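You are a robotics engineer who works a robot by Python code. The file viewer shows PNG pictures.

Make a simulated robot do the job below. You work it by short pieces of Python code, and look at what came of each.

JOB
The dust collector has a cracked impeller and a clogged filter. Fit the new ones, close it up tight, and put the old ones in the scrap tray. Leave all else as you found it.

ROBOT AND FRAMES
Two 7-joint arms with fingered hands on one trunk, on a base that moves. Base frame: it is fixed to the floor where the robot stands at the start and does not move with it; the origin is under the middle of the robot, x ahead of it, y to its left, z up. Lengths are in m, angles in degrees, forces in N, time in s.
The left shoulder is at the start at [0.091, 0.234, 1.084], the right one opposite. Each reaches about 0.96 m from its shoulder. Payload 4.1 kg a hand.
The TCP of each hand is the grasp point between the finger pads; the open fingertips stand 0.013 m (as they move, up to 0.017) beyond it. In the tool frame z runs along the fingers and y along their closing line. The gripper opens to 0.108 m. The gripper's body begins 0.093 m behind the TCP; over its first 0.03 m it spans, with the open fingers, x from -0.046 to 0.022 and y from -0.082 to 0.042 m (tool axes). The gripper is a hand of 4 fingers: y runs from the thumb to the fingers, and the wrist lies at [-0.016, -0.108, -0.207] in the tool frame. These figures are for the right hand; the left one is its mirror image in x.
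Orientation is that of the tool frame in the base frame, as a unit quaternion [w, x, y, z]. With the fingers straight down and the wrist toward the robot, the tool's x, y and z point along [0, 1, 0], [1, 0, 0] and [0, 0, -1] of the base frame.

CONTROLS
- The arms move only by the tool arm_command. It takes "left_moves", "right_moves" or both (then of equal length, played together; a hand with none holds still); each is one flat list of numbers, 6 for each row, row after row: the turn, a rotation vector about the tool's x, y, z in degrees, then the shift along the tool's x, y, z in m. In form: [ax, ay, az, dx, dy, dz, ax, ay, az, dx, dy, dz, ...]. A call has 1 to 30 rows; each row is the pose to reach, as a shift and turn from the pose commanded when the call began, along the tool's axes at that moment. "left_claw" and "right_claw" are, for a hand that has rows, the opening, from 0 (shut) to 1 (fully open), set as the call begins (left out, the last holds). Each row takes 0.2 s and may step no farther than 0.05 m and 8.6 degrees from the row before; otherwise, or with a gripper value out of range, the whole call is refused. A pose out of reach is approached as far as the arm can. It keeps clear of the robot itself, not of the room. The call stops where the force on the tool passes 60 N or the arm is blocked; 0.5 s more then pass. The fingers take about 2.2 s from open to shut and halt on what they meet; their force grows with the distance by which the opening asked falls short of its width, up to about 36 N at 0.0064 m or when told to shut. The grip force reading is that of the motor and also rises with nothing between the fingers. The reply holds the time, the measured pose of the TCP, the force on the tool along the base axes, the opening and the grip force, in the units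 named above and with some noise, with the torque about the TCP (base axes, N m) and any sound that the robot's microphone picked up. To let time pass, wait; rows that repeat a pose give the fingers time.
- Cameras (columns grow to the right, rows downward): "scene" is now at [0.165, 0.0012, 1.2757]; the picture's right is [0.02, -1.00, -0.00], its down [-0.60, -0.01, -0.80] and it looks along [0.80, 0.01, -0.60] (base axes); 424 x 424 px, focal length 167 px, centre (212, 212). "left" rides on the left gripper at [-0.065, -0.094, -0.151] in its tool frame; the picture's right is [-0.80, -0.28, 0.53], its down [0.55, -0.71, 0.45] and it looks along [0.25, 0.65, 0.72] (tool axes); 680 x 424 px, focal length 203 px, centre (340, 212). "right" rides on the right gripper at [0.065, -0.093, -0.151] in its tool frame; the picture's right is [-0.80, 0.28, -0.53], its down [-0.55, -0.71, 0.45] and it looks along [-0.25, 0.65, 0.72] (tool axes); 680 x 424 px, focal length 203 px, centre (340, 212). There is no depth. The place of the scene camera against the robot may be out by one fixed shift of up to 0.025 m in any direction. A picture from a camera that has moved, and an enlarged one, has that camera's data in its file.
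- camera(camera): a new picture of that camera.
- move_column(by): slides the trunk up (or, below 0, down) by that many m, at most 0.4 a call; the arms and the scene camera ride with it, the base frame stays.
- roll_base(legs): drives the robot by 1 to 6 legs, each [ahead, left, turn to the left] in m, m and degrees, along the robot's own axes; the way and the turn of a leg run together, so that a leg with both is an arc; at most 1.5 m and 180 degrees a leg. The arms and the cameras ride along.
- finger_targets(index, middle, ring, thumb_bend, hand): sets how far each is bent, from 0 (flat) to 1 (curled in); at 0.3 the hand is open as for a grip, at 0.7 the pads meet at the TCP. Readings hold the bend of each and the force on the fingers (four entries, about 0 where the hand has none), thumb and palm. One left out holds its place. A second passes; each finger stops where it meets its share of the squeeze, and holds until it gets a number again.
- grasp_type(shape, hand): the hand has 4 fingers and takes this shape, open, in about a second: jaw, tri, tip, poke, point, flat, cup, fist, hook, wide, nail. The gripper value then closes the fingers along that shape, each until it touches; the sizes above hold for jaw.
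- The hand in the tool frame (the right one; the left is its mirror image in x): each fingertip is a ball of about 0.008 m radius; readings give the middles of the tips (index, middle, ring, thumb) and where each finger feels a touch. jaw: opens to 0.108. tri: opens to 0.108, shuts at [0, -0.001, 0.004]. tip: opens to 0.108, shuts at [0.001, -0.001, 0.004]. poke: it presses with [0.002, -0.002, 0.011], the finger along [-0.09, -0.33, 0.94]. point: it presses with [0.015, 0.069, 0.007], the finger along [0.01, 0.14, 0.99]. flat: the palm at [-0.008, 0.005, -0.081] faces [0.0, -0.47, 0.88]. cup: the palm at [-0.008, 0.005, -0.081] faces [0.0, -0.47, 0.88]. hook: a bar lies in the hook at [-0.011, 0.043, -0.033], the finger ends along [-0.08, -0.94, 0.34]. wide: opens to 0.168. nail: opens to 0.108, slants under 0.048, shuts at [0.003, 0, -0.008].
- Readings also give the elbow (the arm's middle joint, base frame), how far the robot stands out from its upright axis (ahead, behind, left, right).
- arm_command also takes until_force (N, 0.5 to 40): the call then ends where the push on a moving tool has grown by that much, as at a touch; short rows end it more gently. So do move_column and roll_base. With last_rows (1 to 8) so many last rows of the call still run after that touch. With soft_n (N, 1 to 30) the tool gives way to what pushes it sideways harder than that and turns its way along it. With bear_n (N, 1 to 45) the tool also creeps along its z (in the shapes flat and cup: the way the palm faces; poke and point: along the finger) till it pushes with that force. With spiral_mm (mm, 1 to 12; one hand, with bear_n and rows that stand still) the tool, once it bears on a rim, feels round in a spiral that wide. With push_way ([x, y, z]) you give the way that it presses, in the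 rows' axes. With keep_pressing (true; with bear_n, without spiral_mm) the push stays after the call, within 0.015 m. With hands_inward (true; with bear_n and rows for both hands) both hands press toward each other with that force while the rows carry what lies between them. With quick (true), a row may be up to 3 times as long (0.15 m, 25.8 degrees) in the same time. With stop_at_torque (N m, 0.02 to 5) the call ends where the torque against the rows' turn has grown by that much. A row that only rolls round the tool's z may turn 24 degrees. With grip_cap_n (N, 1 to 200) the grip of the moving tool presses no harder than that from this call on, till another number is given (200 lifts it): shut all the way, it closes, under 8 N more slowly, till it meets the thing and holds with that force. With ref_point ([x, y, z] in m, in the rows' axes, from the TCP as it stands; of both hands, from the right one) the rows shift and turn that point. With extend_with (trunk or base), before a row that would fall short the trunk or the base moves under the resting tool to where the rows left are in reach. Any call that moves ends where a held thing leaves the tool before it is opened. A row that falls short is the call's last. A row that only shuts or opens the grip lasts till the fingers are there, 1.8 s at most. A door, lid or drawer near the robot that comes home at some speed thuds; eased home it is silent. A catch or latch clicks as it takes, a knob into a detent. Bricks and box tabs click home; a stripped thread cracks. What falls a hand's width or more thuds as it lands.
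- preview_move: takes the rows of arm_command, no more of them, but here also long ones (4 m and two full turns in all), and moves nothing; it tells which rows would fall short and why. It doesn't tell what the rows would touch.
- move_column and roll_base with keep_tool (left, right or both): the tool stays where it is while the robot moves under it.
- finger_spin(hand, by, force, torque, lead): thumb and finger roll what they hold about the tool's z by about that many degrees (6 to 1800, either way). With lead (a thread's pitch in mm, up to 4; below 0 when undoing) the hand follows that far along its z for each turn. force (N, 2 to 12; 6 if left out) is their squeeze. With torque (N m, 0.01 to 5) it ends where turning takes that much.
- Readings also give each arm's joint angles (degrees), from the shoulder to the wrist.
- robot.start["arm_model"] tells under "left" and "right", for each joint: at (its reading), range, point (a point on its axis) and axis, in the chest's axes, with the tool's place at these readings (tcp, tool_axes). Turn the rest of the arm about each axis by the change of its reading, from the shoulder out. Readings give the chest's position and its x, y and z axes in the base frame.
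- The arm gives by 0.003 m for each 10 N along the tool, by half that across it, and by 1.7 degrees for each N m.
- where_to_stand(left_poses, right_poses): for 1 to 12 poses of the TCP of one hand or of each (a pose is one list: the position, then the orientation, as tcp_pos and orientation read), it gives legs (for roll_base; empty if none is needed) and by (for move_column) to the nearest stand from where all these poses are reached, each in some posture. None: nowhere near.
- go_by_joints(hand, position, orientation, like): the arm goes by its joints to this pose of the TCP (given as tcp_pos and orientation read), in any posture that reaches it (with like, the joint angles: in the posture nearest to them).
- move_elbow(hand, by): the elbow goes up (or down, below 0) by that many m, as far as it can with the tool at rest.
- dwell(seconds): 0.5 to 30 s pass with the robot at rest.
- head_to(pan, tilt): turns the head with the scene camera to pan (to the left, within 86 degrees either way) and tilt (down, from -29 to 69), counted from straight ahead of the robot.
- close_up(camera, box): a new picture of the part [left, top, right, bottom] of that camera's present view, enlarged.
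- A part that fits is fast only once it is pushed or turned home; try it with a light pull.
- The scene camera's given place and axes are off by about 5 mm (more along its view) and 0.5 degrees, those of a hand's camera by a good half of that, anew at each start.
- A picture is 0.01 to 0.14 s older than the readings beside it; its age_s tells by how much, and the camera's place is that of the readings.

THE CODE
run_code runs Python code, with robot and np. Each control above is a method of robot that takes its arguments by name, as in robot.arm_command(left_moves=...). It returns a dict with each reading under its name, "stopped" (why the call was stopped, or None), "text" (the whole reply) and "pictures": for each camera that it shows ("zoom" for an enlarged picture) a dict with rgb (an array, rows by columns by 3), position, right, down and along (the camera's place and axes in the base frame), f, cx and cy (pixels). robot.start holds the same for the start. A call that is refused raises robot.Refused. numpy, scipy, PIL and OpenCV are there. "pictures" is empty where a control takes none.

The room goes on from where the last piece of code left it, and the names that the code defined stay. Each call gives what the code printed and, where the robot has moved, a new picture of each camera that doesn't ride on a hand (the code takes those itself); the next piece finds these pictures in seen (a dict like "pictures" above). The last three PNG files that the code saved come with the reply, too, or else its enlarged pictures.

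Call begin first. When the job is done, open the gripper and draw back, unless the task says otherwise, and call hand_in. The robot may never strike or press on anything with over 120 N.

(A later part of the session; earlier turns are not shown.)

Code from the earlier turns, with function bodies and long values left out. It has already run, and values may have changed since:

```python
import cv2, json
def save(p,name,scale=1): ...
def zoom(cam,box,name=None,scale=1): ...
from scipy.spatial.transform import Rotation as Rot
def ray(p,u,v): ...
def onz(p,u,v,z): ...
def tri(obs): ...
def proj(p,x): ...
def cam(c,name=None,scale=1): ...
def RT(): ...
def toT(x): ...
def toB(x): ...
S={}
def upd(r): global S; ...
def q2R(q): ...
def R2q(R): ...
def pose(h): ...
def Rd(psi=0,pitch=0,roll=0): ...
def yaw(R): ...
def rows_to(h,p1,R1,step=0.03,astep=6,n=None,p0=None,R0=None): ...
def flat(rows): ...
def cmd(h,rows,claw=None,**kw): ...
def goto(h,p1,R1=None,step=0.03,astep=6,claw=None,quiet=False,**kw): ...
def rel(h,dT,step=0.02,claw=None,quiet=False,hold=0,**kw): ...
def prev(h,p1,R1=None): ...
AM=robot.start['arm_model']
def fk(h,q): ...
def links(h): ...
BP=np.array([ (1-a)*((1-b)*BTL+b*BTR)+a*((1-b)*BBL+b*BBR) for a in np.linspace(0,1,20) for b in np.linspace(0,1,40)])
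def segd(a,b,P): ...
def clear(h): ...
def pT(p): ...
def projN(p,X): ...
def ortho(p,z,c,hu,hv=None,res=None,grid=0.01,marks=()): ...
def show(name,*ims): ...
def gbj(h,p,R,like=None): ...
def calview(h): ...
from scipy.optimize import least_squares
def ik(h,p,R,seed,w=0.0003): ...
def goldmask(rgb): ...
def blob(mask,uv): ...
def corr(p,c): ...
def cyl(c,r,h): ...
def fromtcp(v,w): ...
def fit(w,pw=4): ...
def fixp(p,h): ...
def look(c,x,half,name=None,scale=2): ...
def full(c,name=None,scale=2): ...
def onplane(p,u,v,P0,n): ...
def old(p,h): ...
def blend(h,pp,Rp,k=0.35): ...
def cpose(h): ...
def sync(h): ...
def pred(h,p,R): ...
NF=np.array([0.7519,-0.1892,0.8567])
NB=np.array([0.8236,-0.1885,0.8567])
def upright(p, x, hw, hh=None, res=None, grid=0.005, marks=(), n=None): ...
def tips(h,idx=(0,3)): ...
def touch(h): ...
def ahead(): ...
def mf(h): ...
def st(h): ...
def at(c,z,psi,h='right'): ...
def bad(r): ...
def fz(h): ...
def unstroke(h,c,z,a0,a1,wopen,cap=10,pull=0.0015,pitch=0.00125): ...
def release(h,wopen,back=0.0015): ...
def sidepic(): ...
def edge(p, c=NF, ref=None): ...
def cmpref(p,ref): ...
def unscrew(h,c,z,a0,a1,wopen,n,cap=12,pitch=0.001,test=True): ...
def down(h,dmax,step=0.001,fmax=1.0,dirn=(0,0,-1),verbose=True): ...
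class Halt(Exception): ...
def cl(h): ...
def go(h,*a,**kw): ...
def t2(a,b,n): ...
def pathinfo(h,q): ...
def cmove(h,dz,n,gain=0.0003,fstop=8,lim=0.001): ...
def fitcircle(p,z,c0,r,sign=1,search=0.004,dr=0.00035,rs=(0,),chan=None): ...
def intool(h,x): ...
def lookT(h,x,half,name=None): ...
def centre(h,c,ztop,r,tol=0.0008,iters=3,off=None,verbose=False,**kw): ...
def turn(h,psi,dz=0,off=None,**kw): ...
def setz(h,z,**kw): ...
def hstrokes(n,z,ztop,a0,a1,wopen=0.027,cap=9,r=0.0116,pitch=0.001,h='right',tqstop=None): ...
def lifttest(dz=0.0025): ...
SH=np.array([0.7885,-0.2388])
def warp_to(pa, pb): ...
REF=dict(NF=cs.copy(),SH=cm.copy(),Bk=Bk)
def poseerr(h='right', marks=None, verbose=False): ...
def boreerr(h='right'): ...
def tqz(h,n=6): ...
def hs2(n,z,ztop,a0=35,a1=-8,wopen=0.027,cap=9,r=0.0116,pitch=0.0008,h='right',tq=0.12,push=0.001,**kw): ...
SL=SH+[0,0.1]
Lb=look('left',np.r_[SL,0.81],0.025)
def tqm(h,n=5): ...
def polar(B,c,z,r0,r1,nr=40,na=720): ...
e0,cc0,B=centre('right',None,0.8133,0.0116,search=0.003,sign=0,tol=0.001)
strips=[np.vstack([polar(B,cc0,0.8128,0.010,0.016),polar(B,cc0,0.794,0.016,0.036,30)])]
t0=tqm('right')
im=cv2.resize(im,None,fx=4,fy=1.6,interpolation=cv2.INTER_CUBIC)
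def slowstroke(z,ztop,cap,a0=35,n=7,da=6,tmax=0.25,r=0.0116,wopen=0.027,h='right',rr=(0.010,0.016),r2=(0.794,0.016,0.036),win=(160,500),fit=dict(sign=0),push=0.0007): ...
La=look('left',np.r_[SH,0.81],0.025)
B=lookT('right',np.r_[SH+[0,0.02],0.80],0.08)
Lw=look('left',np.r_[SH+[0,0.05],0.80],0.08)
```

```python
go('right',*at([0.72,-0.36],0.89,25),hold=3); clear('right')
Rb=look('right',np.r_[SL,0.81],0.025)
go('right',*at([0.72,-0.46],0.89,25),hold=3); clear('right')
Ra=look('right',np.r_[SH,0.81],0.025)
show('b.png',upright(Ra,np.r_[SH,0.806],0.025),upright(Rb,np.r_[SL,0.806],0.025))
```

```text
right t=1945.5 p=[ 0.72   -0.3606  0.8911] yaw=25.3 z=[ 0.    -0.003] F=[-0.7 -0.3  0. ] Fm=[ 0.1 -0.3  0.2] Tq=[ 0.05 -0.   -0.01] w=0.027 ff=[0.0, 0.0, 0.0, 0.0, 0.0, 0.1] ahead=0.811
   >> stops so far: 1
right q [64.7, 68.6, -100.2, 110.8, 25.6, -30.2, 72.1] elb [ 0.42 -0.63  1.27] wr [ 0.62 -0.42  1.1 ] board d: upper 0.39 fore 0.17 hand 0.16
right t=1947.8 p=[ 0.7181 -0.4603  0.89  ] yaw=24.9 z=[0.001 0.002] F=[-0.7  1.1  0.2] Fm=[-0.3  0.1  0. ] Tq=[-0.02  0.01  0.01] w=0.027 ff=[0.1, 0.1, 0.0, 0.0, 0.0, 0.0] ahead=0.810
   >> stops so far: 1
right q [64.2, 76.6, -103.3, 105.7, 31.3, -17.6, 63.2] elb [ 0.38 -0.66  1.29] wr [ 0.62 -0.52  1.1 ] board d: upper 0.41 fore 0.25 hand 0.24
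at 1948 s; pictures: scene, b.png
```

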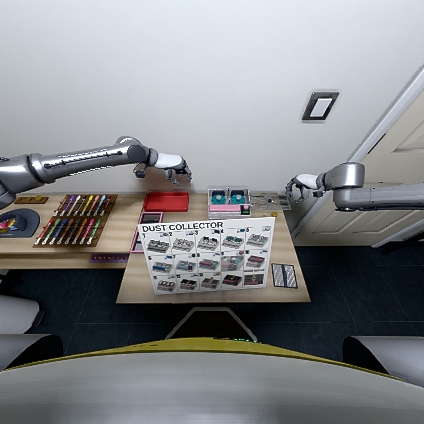

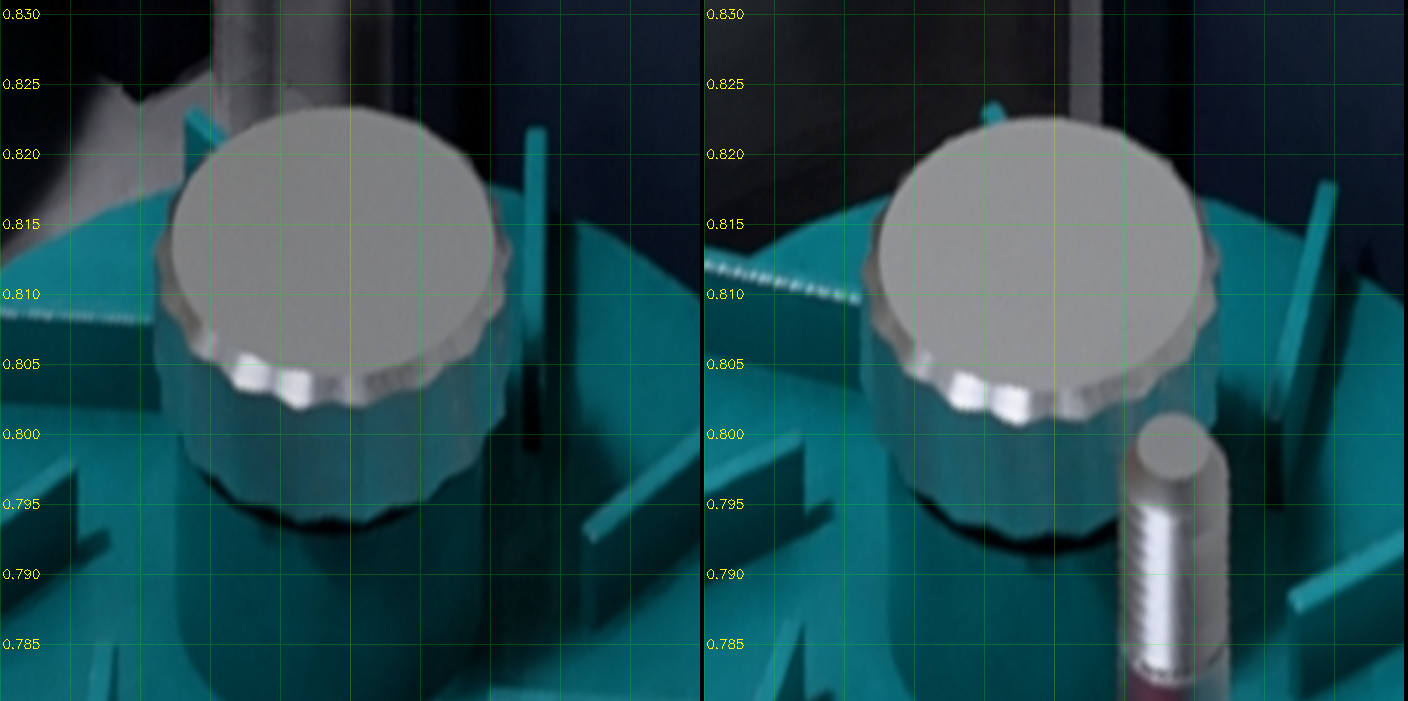

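```python
sync('left'); clear('left')
FC=np.array([0.607,0.187])
for z,psi in ((0.95,-90),(0.781,-90)): pred('left',np.r_[FC,z],Rd(psi))
go('left',np.r_[0.66,0.19,0.95],Rd(-90),hold=1); clear('left')
go('left',np.r_[FC,0.92],Rd(-90),hold=1); clear('left')
upd(robot.grasp_type(shape='wide',hand='left'))
go('left',claw=0.125/0.168,hold=3); clear('left')
A=full('left')
B=lookT('left',np.r_[0.616,0.189,0.7835],0.13)
show('b.png',A['rgb'],ortho(B,0.7835,[0.616,0.189],0.13,0.09,grid=0.01,marks=[t for t in [np.r_[x[:2],0.008] for x in tips('left',(0,1,2,3))]]))
```

```text
left q [59.7, 54.7, -68.8, 100.1, 96.8, -34.5, -27.1] elb [0.47 0.38 1.21] wr [0.73 0.16 1.13] board d: upper 0.30 fore 0.22 hand 0.24
pred left [ 52.  79. -67. 117. 111. -49. -53.] err 0.0000 elb [0.36 0.48 1.28] wr [0.62 0.3  1.16] board d: upper 0.38 fore 0.24 hand 0.14
pred left [ 42.  65. -72. 101. 104. -41. -64.] err 0.0000 elb [0.38 0.45 1.18] wr [0.62 0.3  0.99] board d: upper 0.34 fore 0.21 hand 0.21
left t=1949.8 p=[0.6589 0.1903 0.9504] yaw=-89.9 z=[-0.001 -0.006] F=[-0.5 -0.9 -0.7] Fm=[-0.5 -0.9 -0.7] Tq=[ 0.03 -0.01 -0.01] w=0.0323 ff=[0.1, 0.0, 0.0, 0.0, 0.0, 0.1] ahead=0.785
   >> stops so far: 1
left q [53.6, 73.3, -63.5, 107.3, 113.3, -54.5, -57.3] elb [0.39 0.47 1.26] wr [0.67 0.3  1.16] board d: upper 0.37 fore 0.28 hand 0.18
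left t=1951.0 p=[0.6085 0.1874 0.9206] yaw=-89.9 z=[-0.    -0.004] F=[-0.1  0.   0. ] Fm=[-0.1  0.   0. ] Tq=[-0.   -0.04 -0.03] w=0.0323 ff=[0.1, 0.0, 0.0, 0.0, 0.1, 0.1] ahead=0.785
   >> stops so far: 1
left q [48.3, 76.5, -65.2, 115.9, 108.1, -48.0, -54.4] elb [0.36 0.48 1.26] wr [0.62 0.3  1.13] board d: upper 0.38 fore 0.23 hand 0.15
left t=1954.1 p=[0.6085 0.1873 0.921 ] yaw=-89.9 z=[-0.    -0.004] F=[ 1.  -0.7 -0.1] Fm=[-0.1 -0.   0.1] Tq=[-0.01  0.01 -0.03] w=0.1256 ff=[0.0, 0.0, 0.0, 0.1, 0.1, 0.0] ahead=0.785
   >> stops so far: 1
left q [48.3, 76.5, -65.2, 115.8, 108.1, -48.1, -54.4] elb [0.36 0.48 1.26] wr [0.62 0.3  1.13] board d: upper 0.38 fore 0.23 hand 0.15
at 1954 s; pictures: scene, b.png
```

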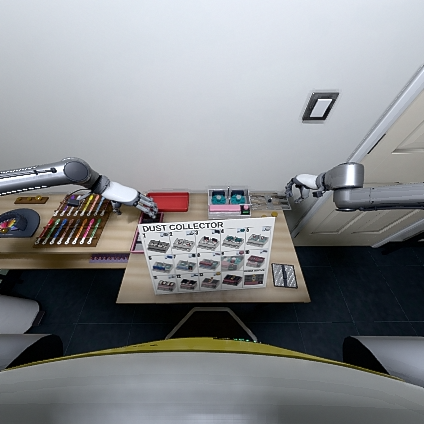

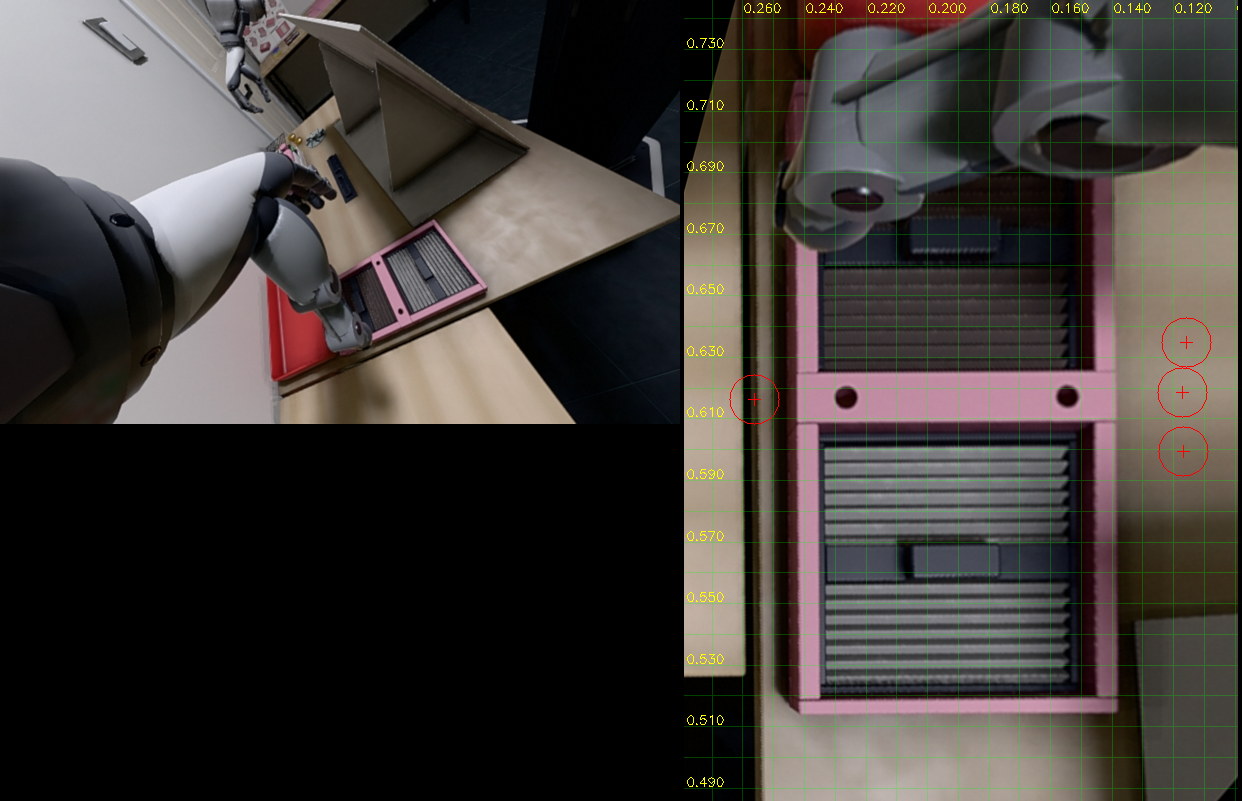

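```python
print(np.array(AM['left']['range']).T)
def ik_el(h,p,R,seed,ez):
    lo=np.array(AM[h]['range'])[:,0]+3;hi=np.array(AM[h]['range'])[:,1]-3
    seed=np.clip(np.array(seed,float),lo+.1,hi-.1)
    def f(q):
        pts,Rq=fk(h,q)
        return np.r_[(pts[7]-p)*10,Rot.from_matrix(Rq.T@R).as_rotvec()*2,(pts[3][2]-ez)*2,(q-seed)*0.00002]
    s=least_squares(f,seed,bounds=(lo,hi)); return s.x
def sim(h,way,q=None,n=8):
    q=np.array(S[h+'_joint angles'] if q is None else q,float); pts,R=fk(h,q); p0=pts[7]; y0=yaw(R)
    for w in way:
        if np.isscalar(w):
            pts,R=fk(h,q)
            for ez in np.linspace(pts[3][2],w,5): q=ik_el(h,pts[7],R,q,ez)
            pts,R=fk(h,q); print(' elbow',q.round(0),pts[3].round(2)); continue
        p1=np.array(w[:3]); y1=w[3]; dm=1; jm=0
        for a in np.linspace(0,1,n+1)[1:]:
            q1,e,pts=ik(h,p0+(p1-p0)*a,Rd(y0+(y1-y0)*a),q); jm=max(jm,np.abs(q1-q).max()); q=q1
            dm=min(dm,segd(pts[1],pts[3],BP)-0.015,segd(pts[3],pts[5],BP))
        print(w,q.round(0),'err %.4f'%e,'elb',pts[3].round(2),'board %.2f'%dm,'jump %.0f'%jm); p0=p1;y0=y1
    return q
for ez in (1.25,1.15,1.08):
    print('---',ez)
    sim('left',[(0.72,0.13,0.90,-90),ez,(0.72,0.13,0.90,-55),(0.72,0.13,0.90,-20),1.22,(0.77,-0.05,0.90,0),(0.7895,-0.198,0.88,0),(0.7895,-0.198,0.8385,0)])
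```

```text
[[ -66.  -23. -147.    2. -164. -115. -172.]
 [ 170.  147.  147.  144.  164.  115.  172.]]
--- 1.25
(0.72, 0.13, 0.9, -90) [ 56.  58. -66.  93. 108. -55. -57.] err 0.0000 elb [0.45 0.4  1.21] board 0.23 jump 3
 elbow [ 65.  60. -79.  92. 117. -48. -61.] [0.47 0.4  1.25]
(0.72, 0.13, 0.9, -55) [ 63.  66. -88. 108.  71. -26.   7.] err 0.0000 elb [0.44 0.43 1.26] board 0.21 jump 12
(0.72, 0.13, 0.9, -20) [ 46.  62. -71. 114.  32. -50.  59.] err 0.0000 elb [0.4  0.43 1.18] board 0.15 jump 9
 elbow [ 55.  64. -85. 114.  29. -44.  69.] [0.42 0.43 1.22]
(0.77, -0.05, 0.9, 0) [ 62.  35. -82. 100.  28. -72.  90.] err 0.0000 elb [0.52 0.27 1.16] board 0.13 jump 4
(0.7895, -0.198, 0.88, 0) [ 67.  13. -84.  77.  31. -72.  90.] err 0.0000 elb [0.54 0.12 1.14] board 0.10 jump 4
(0.7895, -0.198, 0.8385, 0) [ 64.  11. -86.  71.  28. -67.  91.] err 0.0000 elb [0.53 0.11 1.12] board 0.08 jump 1
--- 1.15
(0.72, 0.13, 0.9, -90) [ 56.  58. -66.  93. 108. -55. -57.] err 0.0000 elb [0.45 0.4  1.21] board 0.23 jump 3
 elbow [ 46.  53. -48.  93.  97. -66. -54.] [0.43 0.4  1.15]
(0.72, 0.13, 0.9, -55) [ 37.  56. -47. 107.  68. -53.  -6.] err 0.0000 elb [0.39 0.42 1.13] board 0.20 jump 7
(0.72, 0.13, 0.9, -20) [ 28.  48. -42. 113.  33. -66.  37.] err 0.0000 elb [0.36 0.39 1.06] board 0.14 jump 6
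 elbow [ 55.  64. -85. 114.  29. -44.  69.] [0.42 0.43 1.22]
(0.77, -0.05, 0.9, 0) [ 62.  35. -82. 100.  28. -72.  90.] err 0.0000 elb [0.52 0.27 1.16] board 0.13 jump 4
(0.7895, -0.198, 0.88, 0) [ 67.  13. -84.  77.  31. -72.  90.] err 0.0000 elb [0.54 0.12 1.14] board 0.10 jump 4
(0.7895, -0.198, 0.8385, 0) [ 64.  11. -86.  71.  28. -67.  91.] err 0.0000 elb [0.53 0.11 1.12] board 0.08 jump 1
--- 1.08
(0.72, 0.13, 0.9, -90) [ 56.  58. -66.  93. 108. -55. -57.] err 0.0000 elb [0.45 0.4  1.21] board 0.23 jump 3
 elbow [ 37.  42. -29.  92.  85. -81. -54.] [0.42 0.36 1.08]
(0.72, 0.13, 0.9, -55) [ 27.  41. -26. 106.  61. -71. -15.] err 0.0000 elb [0.36 0.37 1.04] board 0.17 jump 5
(0.72, 0.13, 0.9, -20) [ 21.  32. -24. 112.  28. -78.  20.] err 0.0000 elb [0.34 0.32 0.99] board 0.11 jump 5
 elbow [ 55.  64. -85. 114.  29. -44.  69.] [0.42 0.43 1.22]
(0.77, -0.05, 0.9, 0) [ 62.  35. -82. 100.  28. -72.  90.] err 0.0000 elb [0.52 0.27 1.16] board 0.13 jump 4
(0.7895, -0.198, 0.88, 0) [ 67.  13. -84.  77.  31. -72.  90.] err 0.0000 elb [0.54 0.12 1.14] board 0.10 jump 4
(0.7895, -0.198, 0.8385, 0) [ 64.  11. -86.  71.  28. -67.  91.] err 0.0000 elb [0.53 0.11 1.12] board 0.08 jump 1
at 1954 s; pictures: none, as the robot has not moved
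```

```python
sim('left',[(0.72,0.13,0.90,-90),(0.72,0.13,0.90,-20),(0.77,-0.02,0.90,0),1.27,(0.7895,-0.198,0.88,0),(0.7895,-0.198,0.8385,0)])
FC=np.array([0.608,0.191])
upd(robot.move_elbow(hand='left',by=-0.06)); sync('left'); clear('left')
go('left',np.r_[FC,0.81],Rd(-90),hold=3,claw=0.120/0.168); clear('left')
B=lookT('left',np.r_[0.616,0.19,0.7835],0.07)
h1=fitcircle(B,0.7835,[0.617,0.2265],0.004,sign=-1); h2=fitcircle(B,0.7835,[0.617,0.1545],0.004,sign=-1); print(h1,h2); print(S['left_fingertips'])
show('b.png',ortho(B,0.7835,[0.616,0.19],0.06,0.08,grid=0.01,marks=[np.r_[x[:2],0.008] for x in tips('left',(0,1,2,3))]+[np.r_[h1[0][:2],.004],np.r_[h2[0][:2],.004]]))
```

```text
(0.72, 0.13, 0.9, -90) [ 56.  58. -66.  93. 108. -55. -57.] err 0.0000 elb [0.45 0.4  1.21] board 0.23 jump 3
(0.72, 0.13, 0.9, -20) [ 36.  56. -56. 114.  34. -57.  49.] err 0.0000 elb [0.38 0.42 1.12] board 0.15 jump 16
(0.77, -0.02, 0.9, 0) [ 46.  31. -60. 100.  20. -80.  71.] err 0.0000 elb [0.47 0.27 1.07] board 0.08 jump 3
 elbow [  80.   40. -108.  103.   33.  -58.  109.] [0.55 0.27 1.27]
(0.7895, -0.198, 0.88, 0) [  82.   15. -105.   79.   43.  -60.  107.] err 0.0000 elb [0.57 0.11 1.23] board 0.17 jump 4
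(0.7895, -0.198, 0.8385, 0) [  78.   12. -107.   74.   41.  -57.  107.] err 0.0000 elb [0.56 0.1  1.2 ] board 0.14 jump 1
left q [36.3, 72.2, -48.9, 115.6, 102.3, -56.7, -51.7] elb [0.34 0.48 1.21] wr [0.62 0.3  1.13] board d: upper 0.37 fore 0.23 hand 0.15
left t=1956.7 p=[0.6059 0.1905 0.8101] yaw=-90.0 z=[0.001 0.006] F=[-0.6 -0.5 -0.2] Fm=[ 0.   0.3 -0.6] Tq=[ 0.02 -0.01  0.  ] w=0.1208 ff=[0.0, 0.0, 0.0, 0.0, 0.0, 0.0] ahead=0.785
   >> stops so far: 1
left q [30.8, 63.8, -53.3, 105.7, 95.4, -52.5, -59.2] elb [0.34 0.46 1.15] wr [0.62 0.3  1.02] board d: upper 0.35 fore 0.21 hand 0.19
(array([0.6156, 0.2256, 0.7835]), 0.004, np.float32(8.222417)) (array([0.6161, 0.1541, 0.7835]), 0.004, np.float32(5.189129))
[[-0.009, 0.0674, 0.0004], [0.0108, 0.0679, 0.0011], [0.0268, 0.067, -0.0035], [0.0083, -0.0664, -0.0016]]
at 1957 s; pictures: scene, b.png
```

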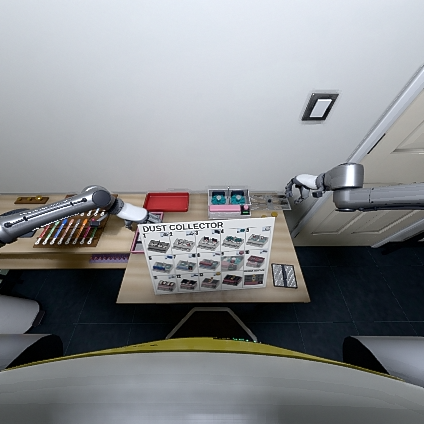

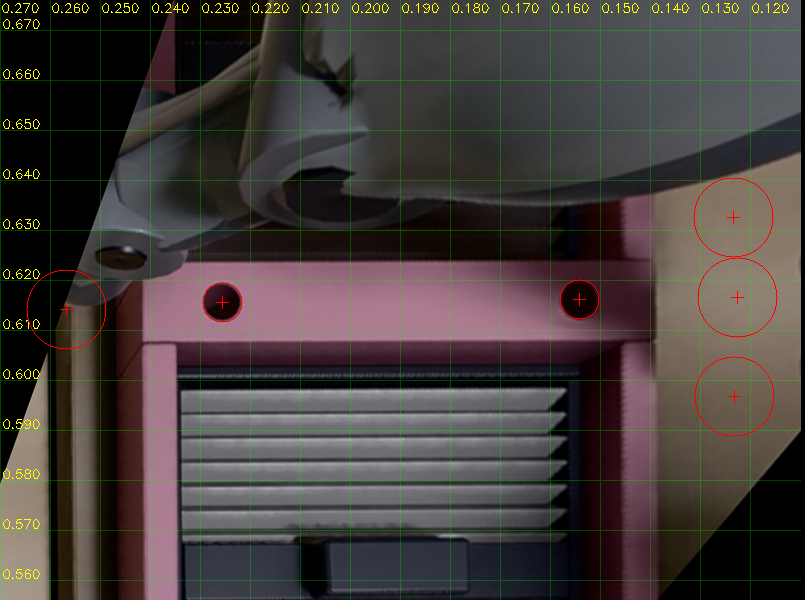

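```python
P,R=pose('left')
go('left',cpose('left')[0]+[0.0012,-0.0003,-0.02],Rd(-89.7),step=0.008,hold=2,k=0)
down('left',cpose('left')[0][2]-0.7768,step=0.002,fmax=1.5)
go('left',claw=0.5,hold=5,grip_cap_n=14,k=0); print(S['left_fingertips'])
def holes(h='left',z=None,guess=None):
    P,R=pose(h); out=[]
    B=lookT(h,P+R@np.array([0.009,0,-0.006]),0.06)
    return B
F0=holes(); PF0=pose('left')
h1=fitcircle(F0,0.7835,[0.6156,0.2256],0.004,sign=-1); h2=fitcircle(F0,0.7835,[0.6161,0.1541],0.004,sign=-1); print(h1,h2,intool('left',h1[0]),intool('left',h2[0]))
go('left',d=[0,0,0.015],step=0.005,hold=3,k=0)
F1=holes(); w=warp_to(F0,F1)
show('b.png',F1['rgb'],np.dstack([F0['rgb'][...,0],w[...,0],w[...,0]]))
```

```text
left t=1957.7 p=[0.607  0.1905 0.7901] yaw=-90.0 z=[0.001 0.004] F=[ 0.4 -0.   0.4] Fm=[-0.2 -0.1 -0. ] Tq=[-0.03  0.04  0.  ] w=0.1208 ff=[0.0, 0.0, 0.1, 0.0, 0.1, 0.0] ahead=0.785
   >> stops so far: 1
down [(0.7874, -0.5), (0.7868, -0.6), (0.784, -0.6), (0.7828, -0.4), (0.7785, 0.3), (0.7784, -0.3), (0.7771, -0.2)] cmd [0.6085 0.1905 0.776 ] hit False
left t=1963.5 p=[0.6071 0.1907 0.7771] yaw=-90.0 z=[0.001 0.004] F=[-0.1 -0.5 -0.3] Fm=[0.1 0.2 0. ] Tq=[-0.   -0.01  0.03] w=0.1208 ff=[0.0, 0.1, 0.0, 0.1, 0.1, 0.0] ahead=0.785
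   >> stops so far: 1
left t=1965.8 p=[0.6087 0.1906 0.7775] yaw=-89.9 z=[0.    0.004] F=[-1.   1.2  3.5] Fm=[-0.3  0.2  1.7] Tq=[-0.02  0.    0.04] w=0.101 ff=[8.2, 6.0, 2.0, 0.0, 16.1, 0.0] ahead=0.785
    touch [[-0.009, 0.0527, -0.007], [0.01, 0.0523, 0.0033], [0.0273, 0.0531, 0.0], [0.0058, -0.0523, -0.0071]]
   >> stops so far: 1
[[-0.0087, 0.0597, 0.0039], [0.0097, 0.057, 0.0031], [0.0273, 0.058, 0.0011], [0.007, -0.0584, 0.0023]]
(array([0.616 , 0.2295, 0.7835]), 0.004, np.float32(2.4605877)) (array([0.6178, 0.1552, 0.7835]), 0.004, np.float32(4.429539)) [ 0.0073 -0.0389 -0.0058] [ 0.009   0.0353 -0.0061]
left t=1967.7 p=[0.6063 0.1916 0.7909] yaw=-90.0 z=[-0.002  0.002] F=[ 0.2 -0.4 -2.1] Fm=[ 0.1  0.2 -1.6] Tq=[ 0.02  0.   -0.03] w=0.1007 ff=[6.1, 5.7, 2.2, 0.0, 13.9, 0.2] ahead=0.785
    touch [[-0.0089, 0.0517, -0.0042], [0.0106, 0.0522, 0.0042], [0.0264, 0.0524, 0.0005], [0.0062, -0.0515, -0.0024]]
   >> stops so far: 1
at 1968 s; pictures: scene, b.png
```

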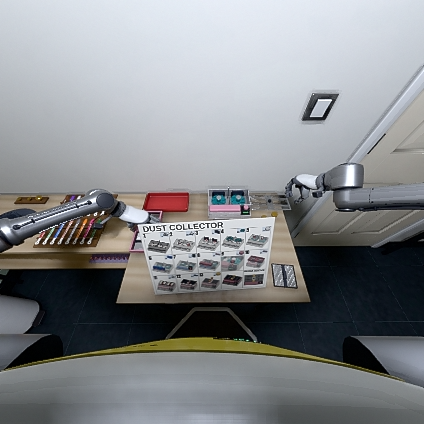

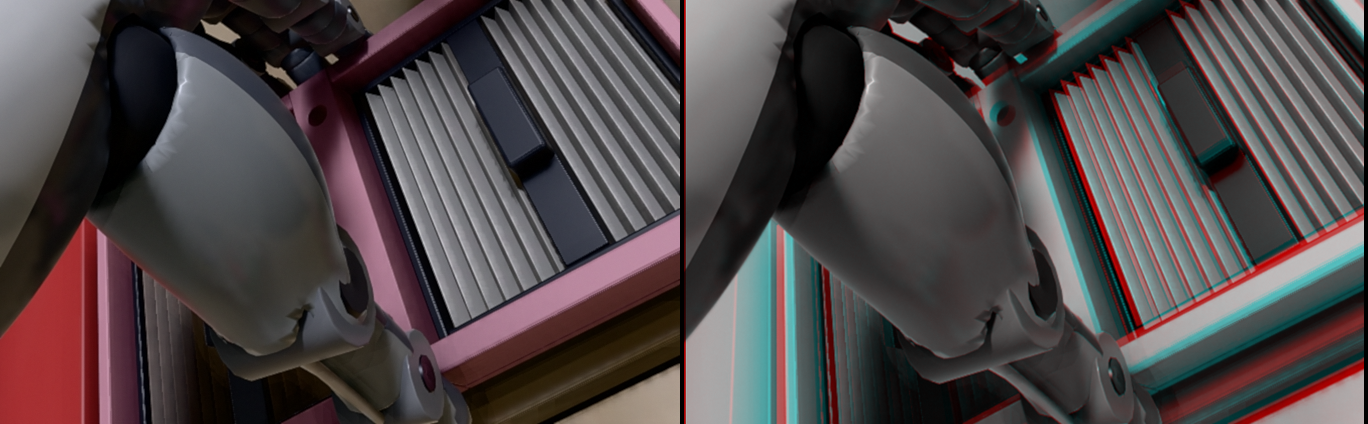

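```python
go('left',d=[0.01,0,0.05],step=0.015,hold=0,quiet=True)
go('left',np.r_[0.72,0.13,0.90],Rd(-90),step=0.02,hold=1); clear('left')
go('left',np.r_[0.72,0.13,0.90],Rd(-55),astep=4,hold=0,quiet=True); clear('left')
go('left',np.r_[0.72,0.13,0.90],Rd(-20),astep=4,hold=1); clear('left')
e=fk('left',S['left_joint angles'])[0][3][2]
upd(robot.move_elbow(hand='left',by=float(1.25-e))); sync('left'); clear('left')
go('left',np.r_[0.77,-0.02,0.90],Rd(0),step=0.02,astep=4,hold=1); clear('left')
e=fk('left',S['left_joint angles'])[0][3][2]
upd(robot.move_elbow(hand='left',by=float(1.27-e))); sync('left'); clear('left')
F1=holes(); w=warp_to(F0,F1)
show('b.png',F1['rgb'],np.dstack([F0['rgb'][...,0],w[...,0],w[...,0]]))
```

```text
left t=1971.1 p=[0.7196 0.1295 0.9006] yaw=-90.0 z=[-0.002  0.002] F=[ 0.8  0.5 -1.6] Fm=[ 0.8  0.5 -1.6] Tq=[-0.01  0.02  0.  ] w=0.1017 ff=[5.3, 6.2, 2.2, 0.0, 13.4, 0.1] ahead=0.785
    touch [[-0.0094, 0.0512, -0.0027], [0.009, 0.0516, 0.0037], [0.0272, 0.0519, 0.0008], [0.0061, -0.0524, -0.0015]]
   >> stops so far: 1
left q [47.3, 54.6, -51.8, 94.4, 98.9, -63.6, -53.4] elb [0.43 0.4  1.16] wr [0.73 0.24 1.11] board d: upper 0.30 fore 0.23 hand 0.23
left q [39.9, 59.2, -53.6, 108.4, 68.4, -48.0, -3.4] elb [0.39 0.43 1.15] wr [0.67 0.23 1.11] board d: upper 0.32 fore 0.20 hand 0.20
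left t=1976.1 p=[0.7192 0.1304 0.9007] yaw=-20.1 z=[ 0.001 -0.002] F=[ 0.2  0.4 -2.3] Fm=[ 0.2  0.4 -2.3] Tq=[-0.03  0.01  0.  ] w=0.1032 ff=[5.1, 6.5, 1.9, 0.0, 13.2, 0.0] ahead=0.802
    touch [[-0.009, 0.0521, -0.0021], [0.01, 0.052, 0.0045], [0.0267, 0.052, 0.0013], [0.0062, -0.052, -0.0015]]
   >> stops so far: 1
left q [31.1, 52.6, -48.2, 114.6, 33.3, -62.1, 42.8] elb [0.37 0.41 1.09] wr [0.62 0.18 1.11] board d: upper 0.30 fore 0.14 hand 0.15
left q [62.0, 65.8, -94.4, 114.2, 25.3, -40.8, 76.5] elb [0.43 0.43 1.25] wr [0.62 0.18 1.11] board d: upper 0.34 fore 0.15 hand 0.15
left t=1980.7 p=[ 0.7683 -0.0188  0.9004] yaw=0.1 z=[-0.001  0.002] F=[-0.3 -0.1 -1. ] Fm=[-0.3 -0.1 -1. ] Tq=[0.   0.01 0.  ] w=0.1036 ff=[5.4, 6.5, 2.0, 0.0, 13.6, 0.1] ahead=0.850
    touch [[-0.0092, 0.0523, -0.0008], [0.0098, 0.052, 0.0058], [0.0275, 0.0521, 0.001], [0.0072, -0.0514, -0.0016]]
   >> stops so far: 1
left q [67.1, 41.1, -90.4, 103.7, 30.1, -67.4, 96.0] elb [0.53 0.3  1.2 ] wr [ 0.66 -0.    1.11] board d: upper 0.24 fore 0.15 hand 0.17
left q [80.0, 41.2, -107.6, 104.4, 32.6, -58.8, 109.0] elb [0.55 0.28 1.27] wr [ 0.66 -0.    1.11] board d: upper 0.28 fore 0.17 hand 0.17
at 1982 s; pictures: scene, b.png
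```

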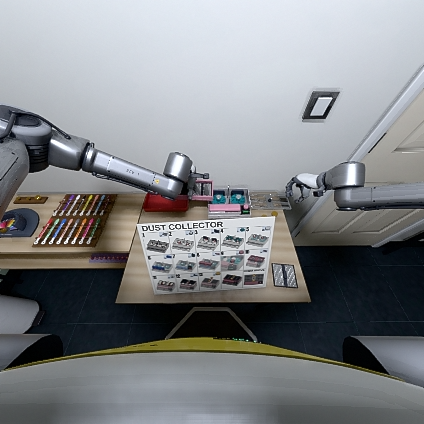

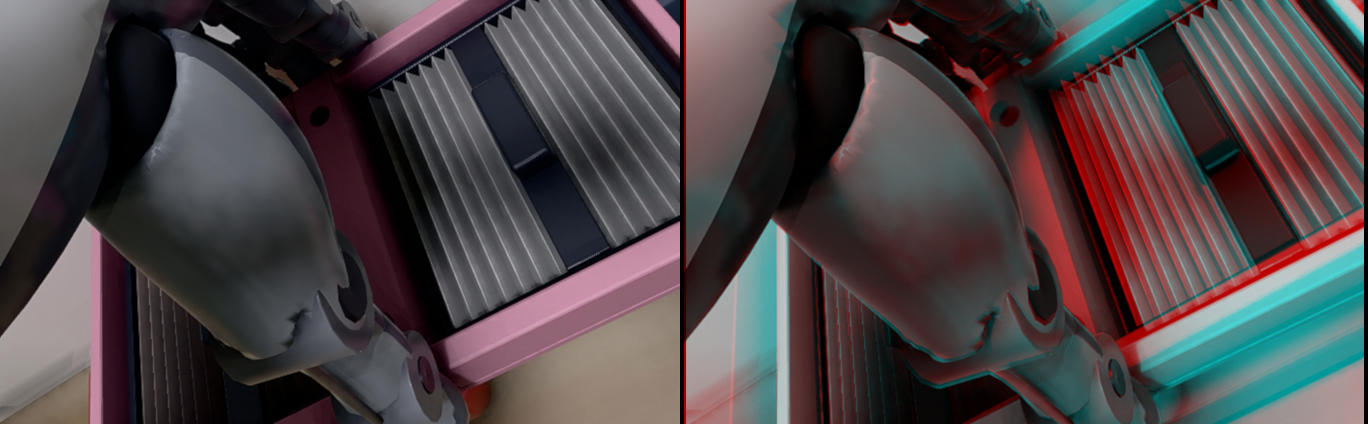

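```python
go('left',np.r_[0.785,-0.12,0.895],Rd(0),step=0.02,hold=0,quiet=True); clear('left')
go('left',np.r_[0.7885,-0.198,0.890],Rd(0),step=0.015,hold=3); clear('left')
Rr=look('right',np.r_[0.7872,-0.2,0.85],0.09)
Ll=full('left')
F1=holes()
save(Rr,'a.png',2); save(Ll,'b.png',2)
```

```text
left q [82.2, 27.1, -105.0, 92.6, 39.8, -61.1, 107.6] elb [0.57 0.19 1.25] wr [ 0.68 -0.1   1.11] board d: upper 0.23 fore 0.18 hand 0.18
left t=1985.8 p=[ 0.7878 -0.1998  0.8895] yaw=-0.4 z=[ 0.005 -0.006] F=[ 0.   0.2 -1. ] Fm=[-0.  -0.  -1.8] Tq=[-0.04  0.    0.01] w=0.1028 ff=[5.3, 6.4, 2.3, 0.0, 14.0, 0.0] ahead=0.869
    touch [[-0.0092, 0.0518, -0.0016], [0.01, 0.0518, 0.0049], [0.0263, 0.0521, 0.0009], [0.0067, -0.0514, -0.0012]]
   >> stops so far: 1
left q [82.4, 16.4, -103.2, 82.9, 42.6, -62.4, 106.5] elb [0.57 0.11 1.23] wr [ 0.68 -0.18  1.1 ] board d: upper 0.21 fore 0.17 hand 0.17
at 1986 s; pictures: scene, a.png, b.png
```

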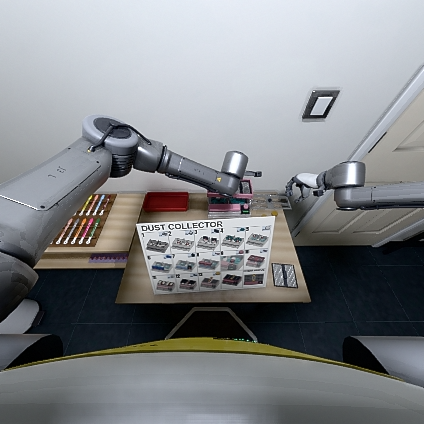

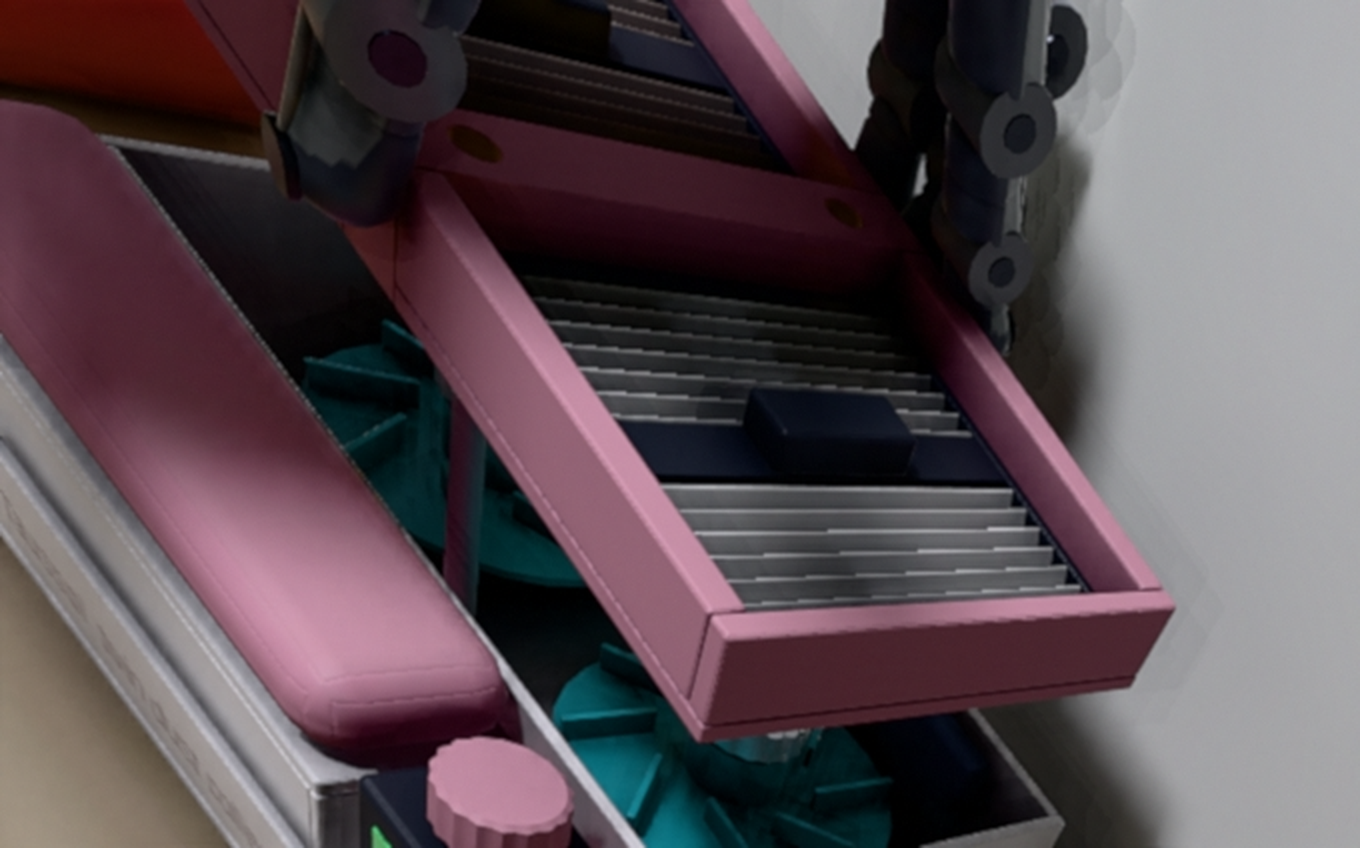

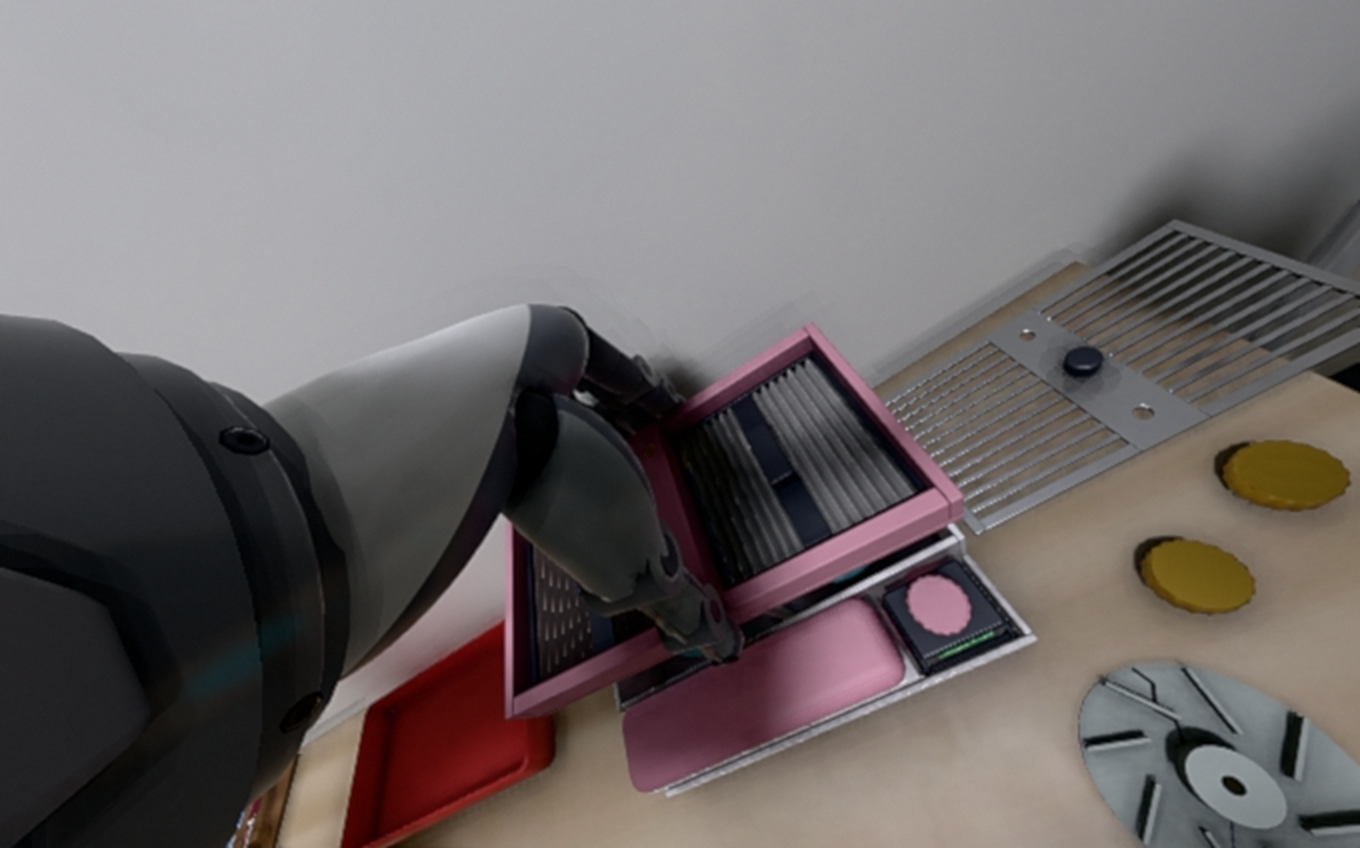

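```python
def fitbody(obs,x0):
    def f(x):
        Rm=Rot.from_rotvec(x[3:]).as_matrix(); out=[]
        for p,X,uv in obs:
            W=x[:3]+Rm@np.array(X); z=(W-p['position'])@p['along']
            out+=list((proj(p,W)-np.array(uv))*z/p['f']*1000)
        return out
    s=least_squares(f,x0); return s.x,np.round(s.fun,1)
a,b=0.0515,0.102
obs=[(Rr,(-a,-b,0),(722/2,643/2)),(Rr,(a,-b,0),(1175/2,608/2)),(Rr,(-0.0358,0,0),(477/2,143/2)),(Rr,(0.0358,0,0),(843/2,213/2)),
     (Rr,(-a,-b,-0.024),(703/2,741/2)),(Rr,(a,-b,-0.024),(1130/2,688/2)),
     (Ll,(a,-b,0),(811/2,323/2)),(Ll,(-a,-b,0),(963/2,496/2)),(Ll,(-a,b,0),(504/2,705/2))]
x,res_=fitbody(obs,[0.788,-0.189,0.892,0,0,0]); print(x[:3],np.degrees(x[3:]).round(2),res_)
x1,res_=fitbody(obs[:6],[0.788,-0.189,0.892,0,0,0]); print('right only',x1[:3],np.degrees(x1[3:]).round(2),res_)
for p,n in ((Rr,'R'),(Ll,'L')):
    print(n,'knob',fitcircle(p,0.826,REF['K'],0.0113,sign=1,chan=(1,0,0),search=0.005))
o,d=ray(Rr,1064/2,823/2); print('housing corner',o+d*(0.8175-o[2])/d[2])
show('b.png',ortho(Rr,x[2],[0.7872,-0.22],0.075,0.09,marks=[NF[:2],NB[:2]]),upright(Rr,np.r_[NF[:2],0.85],0.05,marks=[np.r_[NF[:2],z] for z in (0.82,0.8545,x[2])]))
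```

```text
[ 0.7873 -0.1902  0.8901] [ 2.64 -0.82 -1.7 ] [ 0.2 -1.   0.8  0.2  1.   0.5  1.8  0.4 -1.3  0.4  0.1  0.7  0.1 -0.9
 -1.5  1.2 -0.1  2.6]
right only [ 0.7863 -0.1898  0.89  ] [ 2.76 -0.65 -0.88] [ 0.8 -0.6  0.3 -0.4 -0.   0.3  0.3 -0.2 -0.8  0.7 -0.5  0.1]
R knob (array([ 0.7177, -0.2636,  0.826 ]), 0.0113, np.float32(7.241996))
L knob (array([ 0.7166, -0.2671,  0.826 ]), 0.0113, np.float32(6.5593038))
housing corner [ 0.8394 -0.2916  0.8175]
at 1986 s; pictures: b.png
```

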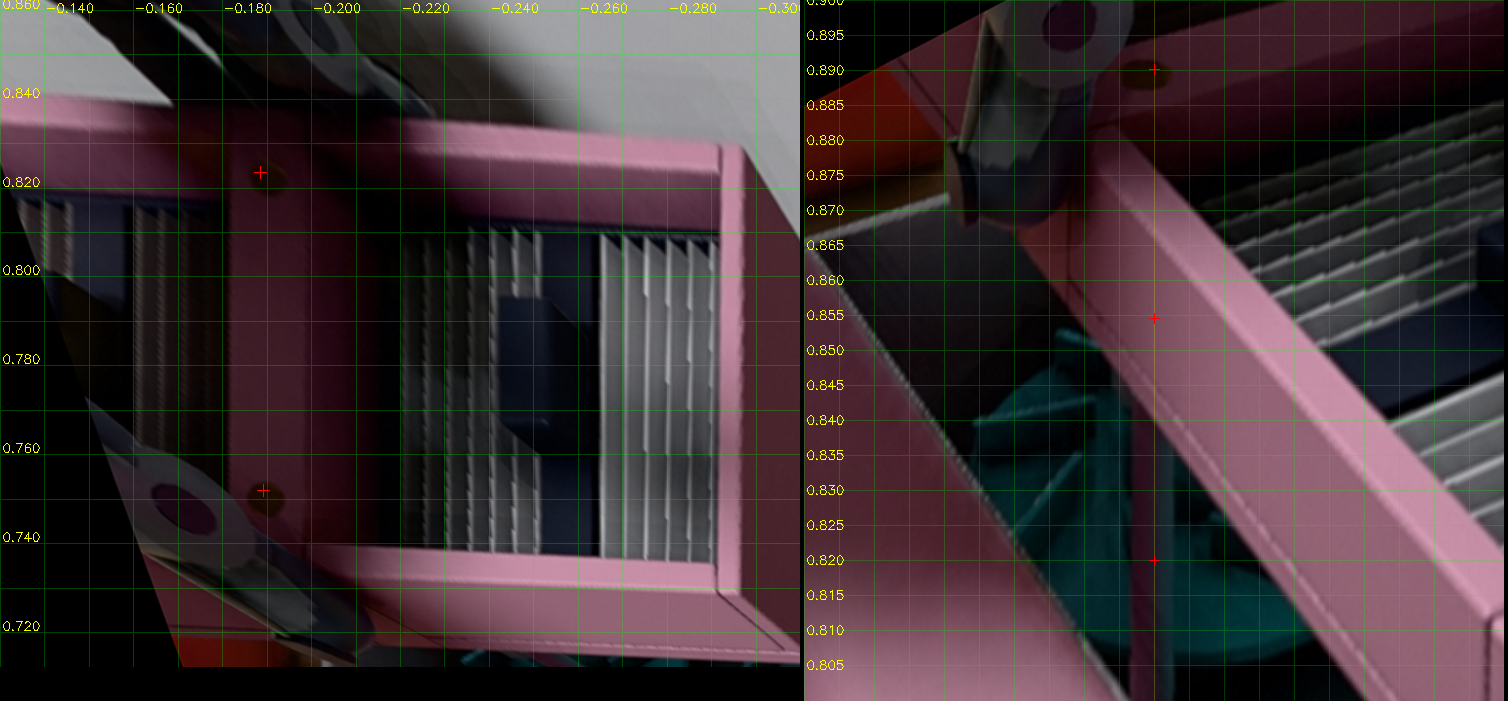

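```python
def rotabout(h,c,rv,d=(0,0,0),**kw):
    p,R=cpose(h); Q=Rot.from_rotvec(rv,degrees=True).as_matrix(); c=np.asarray(c,float)
    return go(h,c+Q@(p-c)+np.asarray(d),Q@R,**kw)
rotabout('left',[0.787,-0.190,0.890],[-2.7,0.75,1.7],[0.0008,0.001,-0.006],hold=3,k=0); clear('left')
Rr=look('right',np.r_[0.7872,-0.2,0.845],0.09)
Ll=lookT('left',np.r_[0.77,-0.22,0.87],0.09)
save(Rr,'a.png',2); save(Ll,'b.png',2)
```

```text
left t=1987.1 p=[ 0.7874 -0.1976  0.8831] yaw=1.4 z=[-0.009 -0.05 ] F=[ 0.1  0.3 -2.5] Fm=[ 0.1  0.  -1.8] Tq=[0.03 0.02 0.01] w=0.1033 ff=[5.2, 6.2, 2.2, 0.0, 13.6, 0.0] ahead=0.870
    touch [[-0.009, 0.0525, -0.0008], [0.0094, 0.0528, 0.0047], [0.0273, 0.052, 0.0005], [0.0069, -0.0517, 0.0001]]
   >> stops so far: 1
left q [80.8, 16.9, -102.4, 82.7, 41.5, -61.4, 108.4] elb [0.57 0.12 1.23] wr [ 0.68 -0.18  1.09] board d: upper 0.20 fore 0.17 hand 0.17
at 1987 s; pictures: scene, a.png, b.png
```

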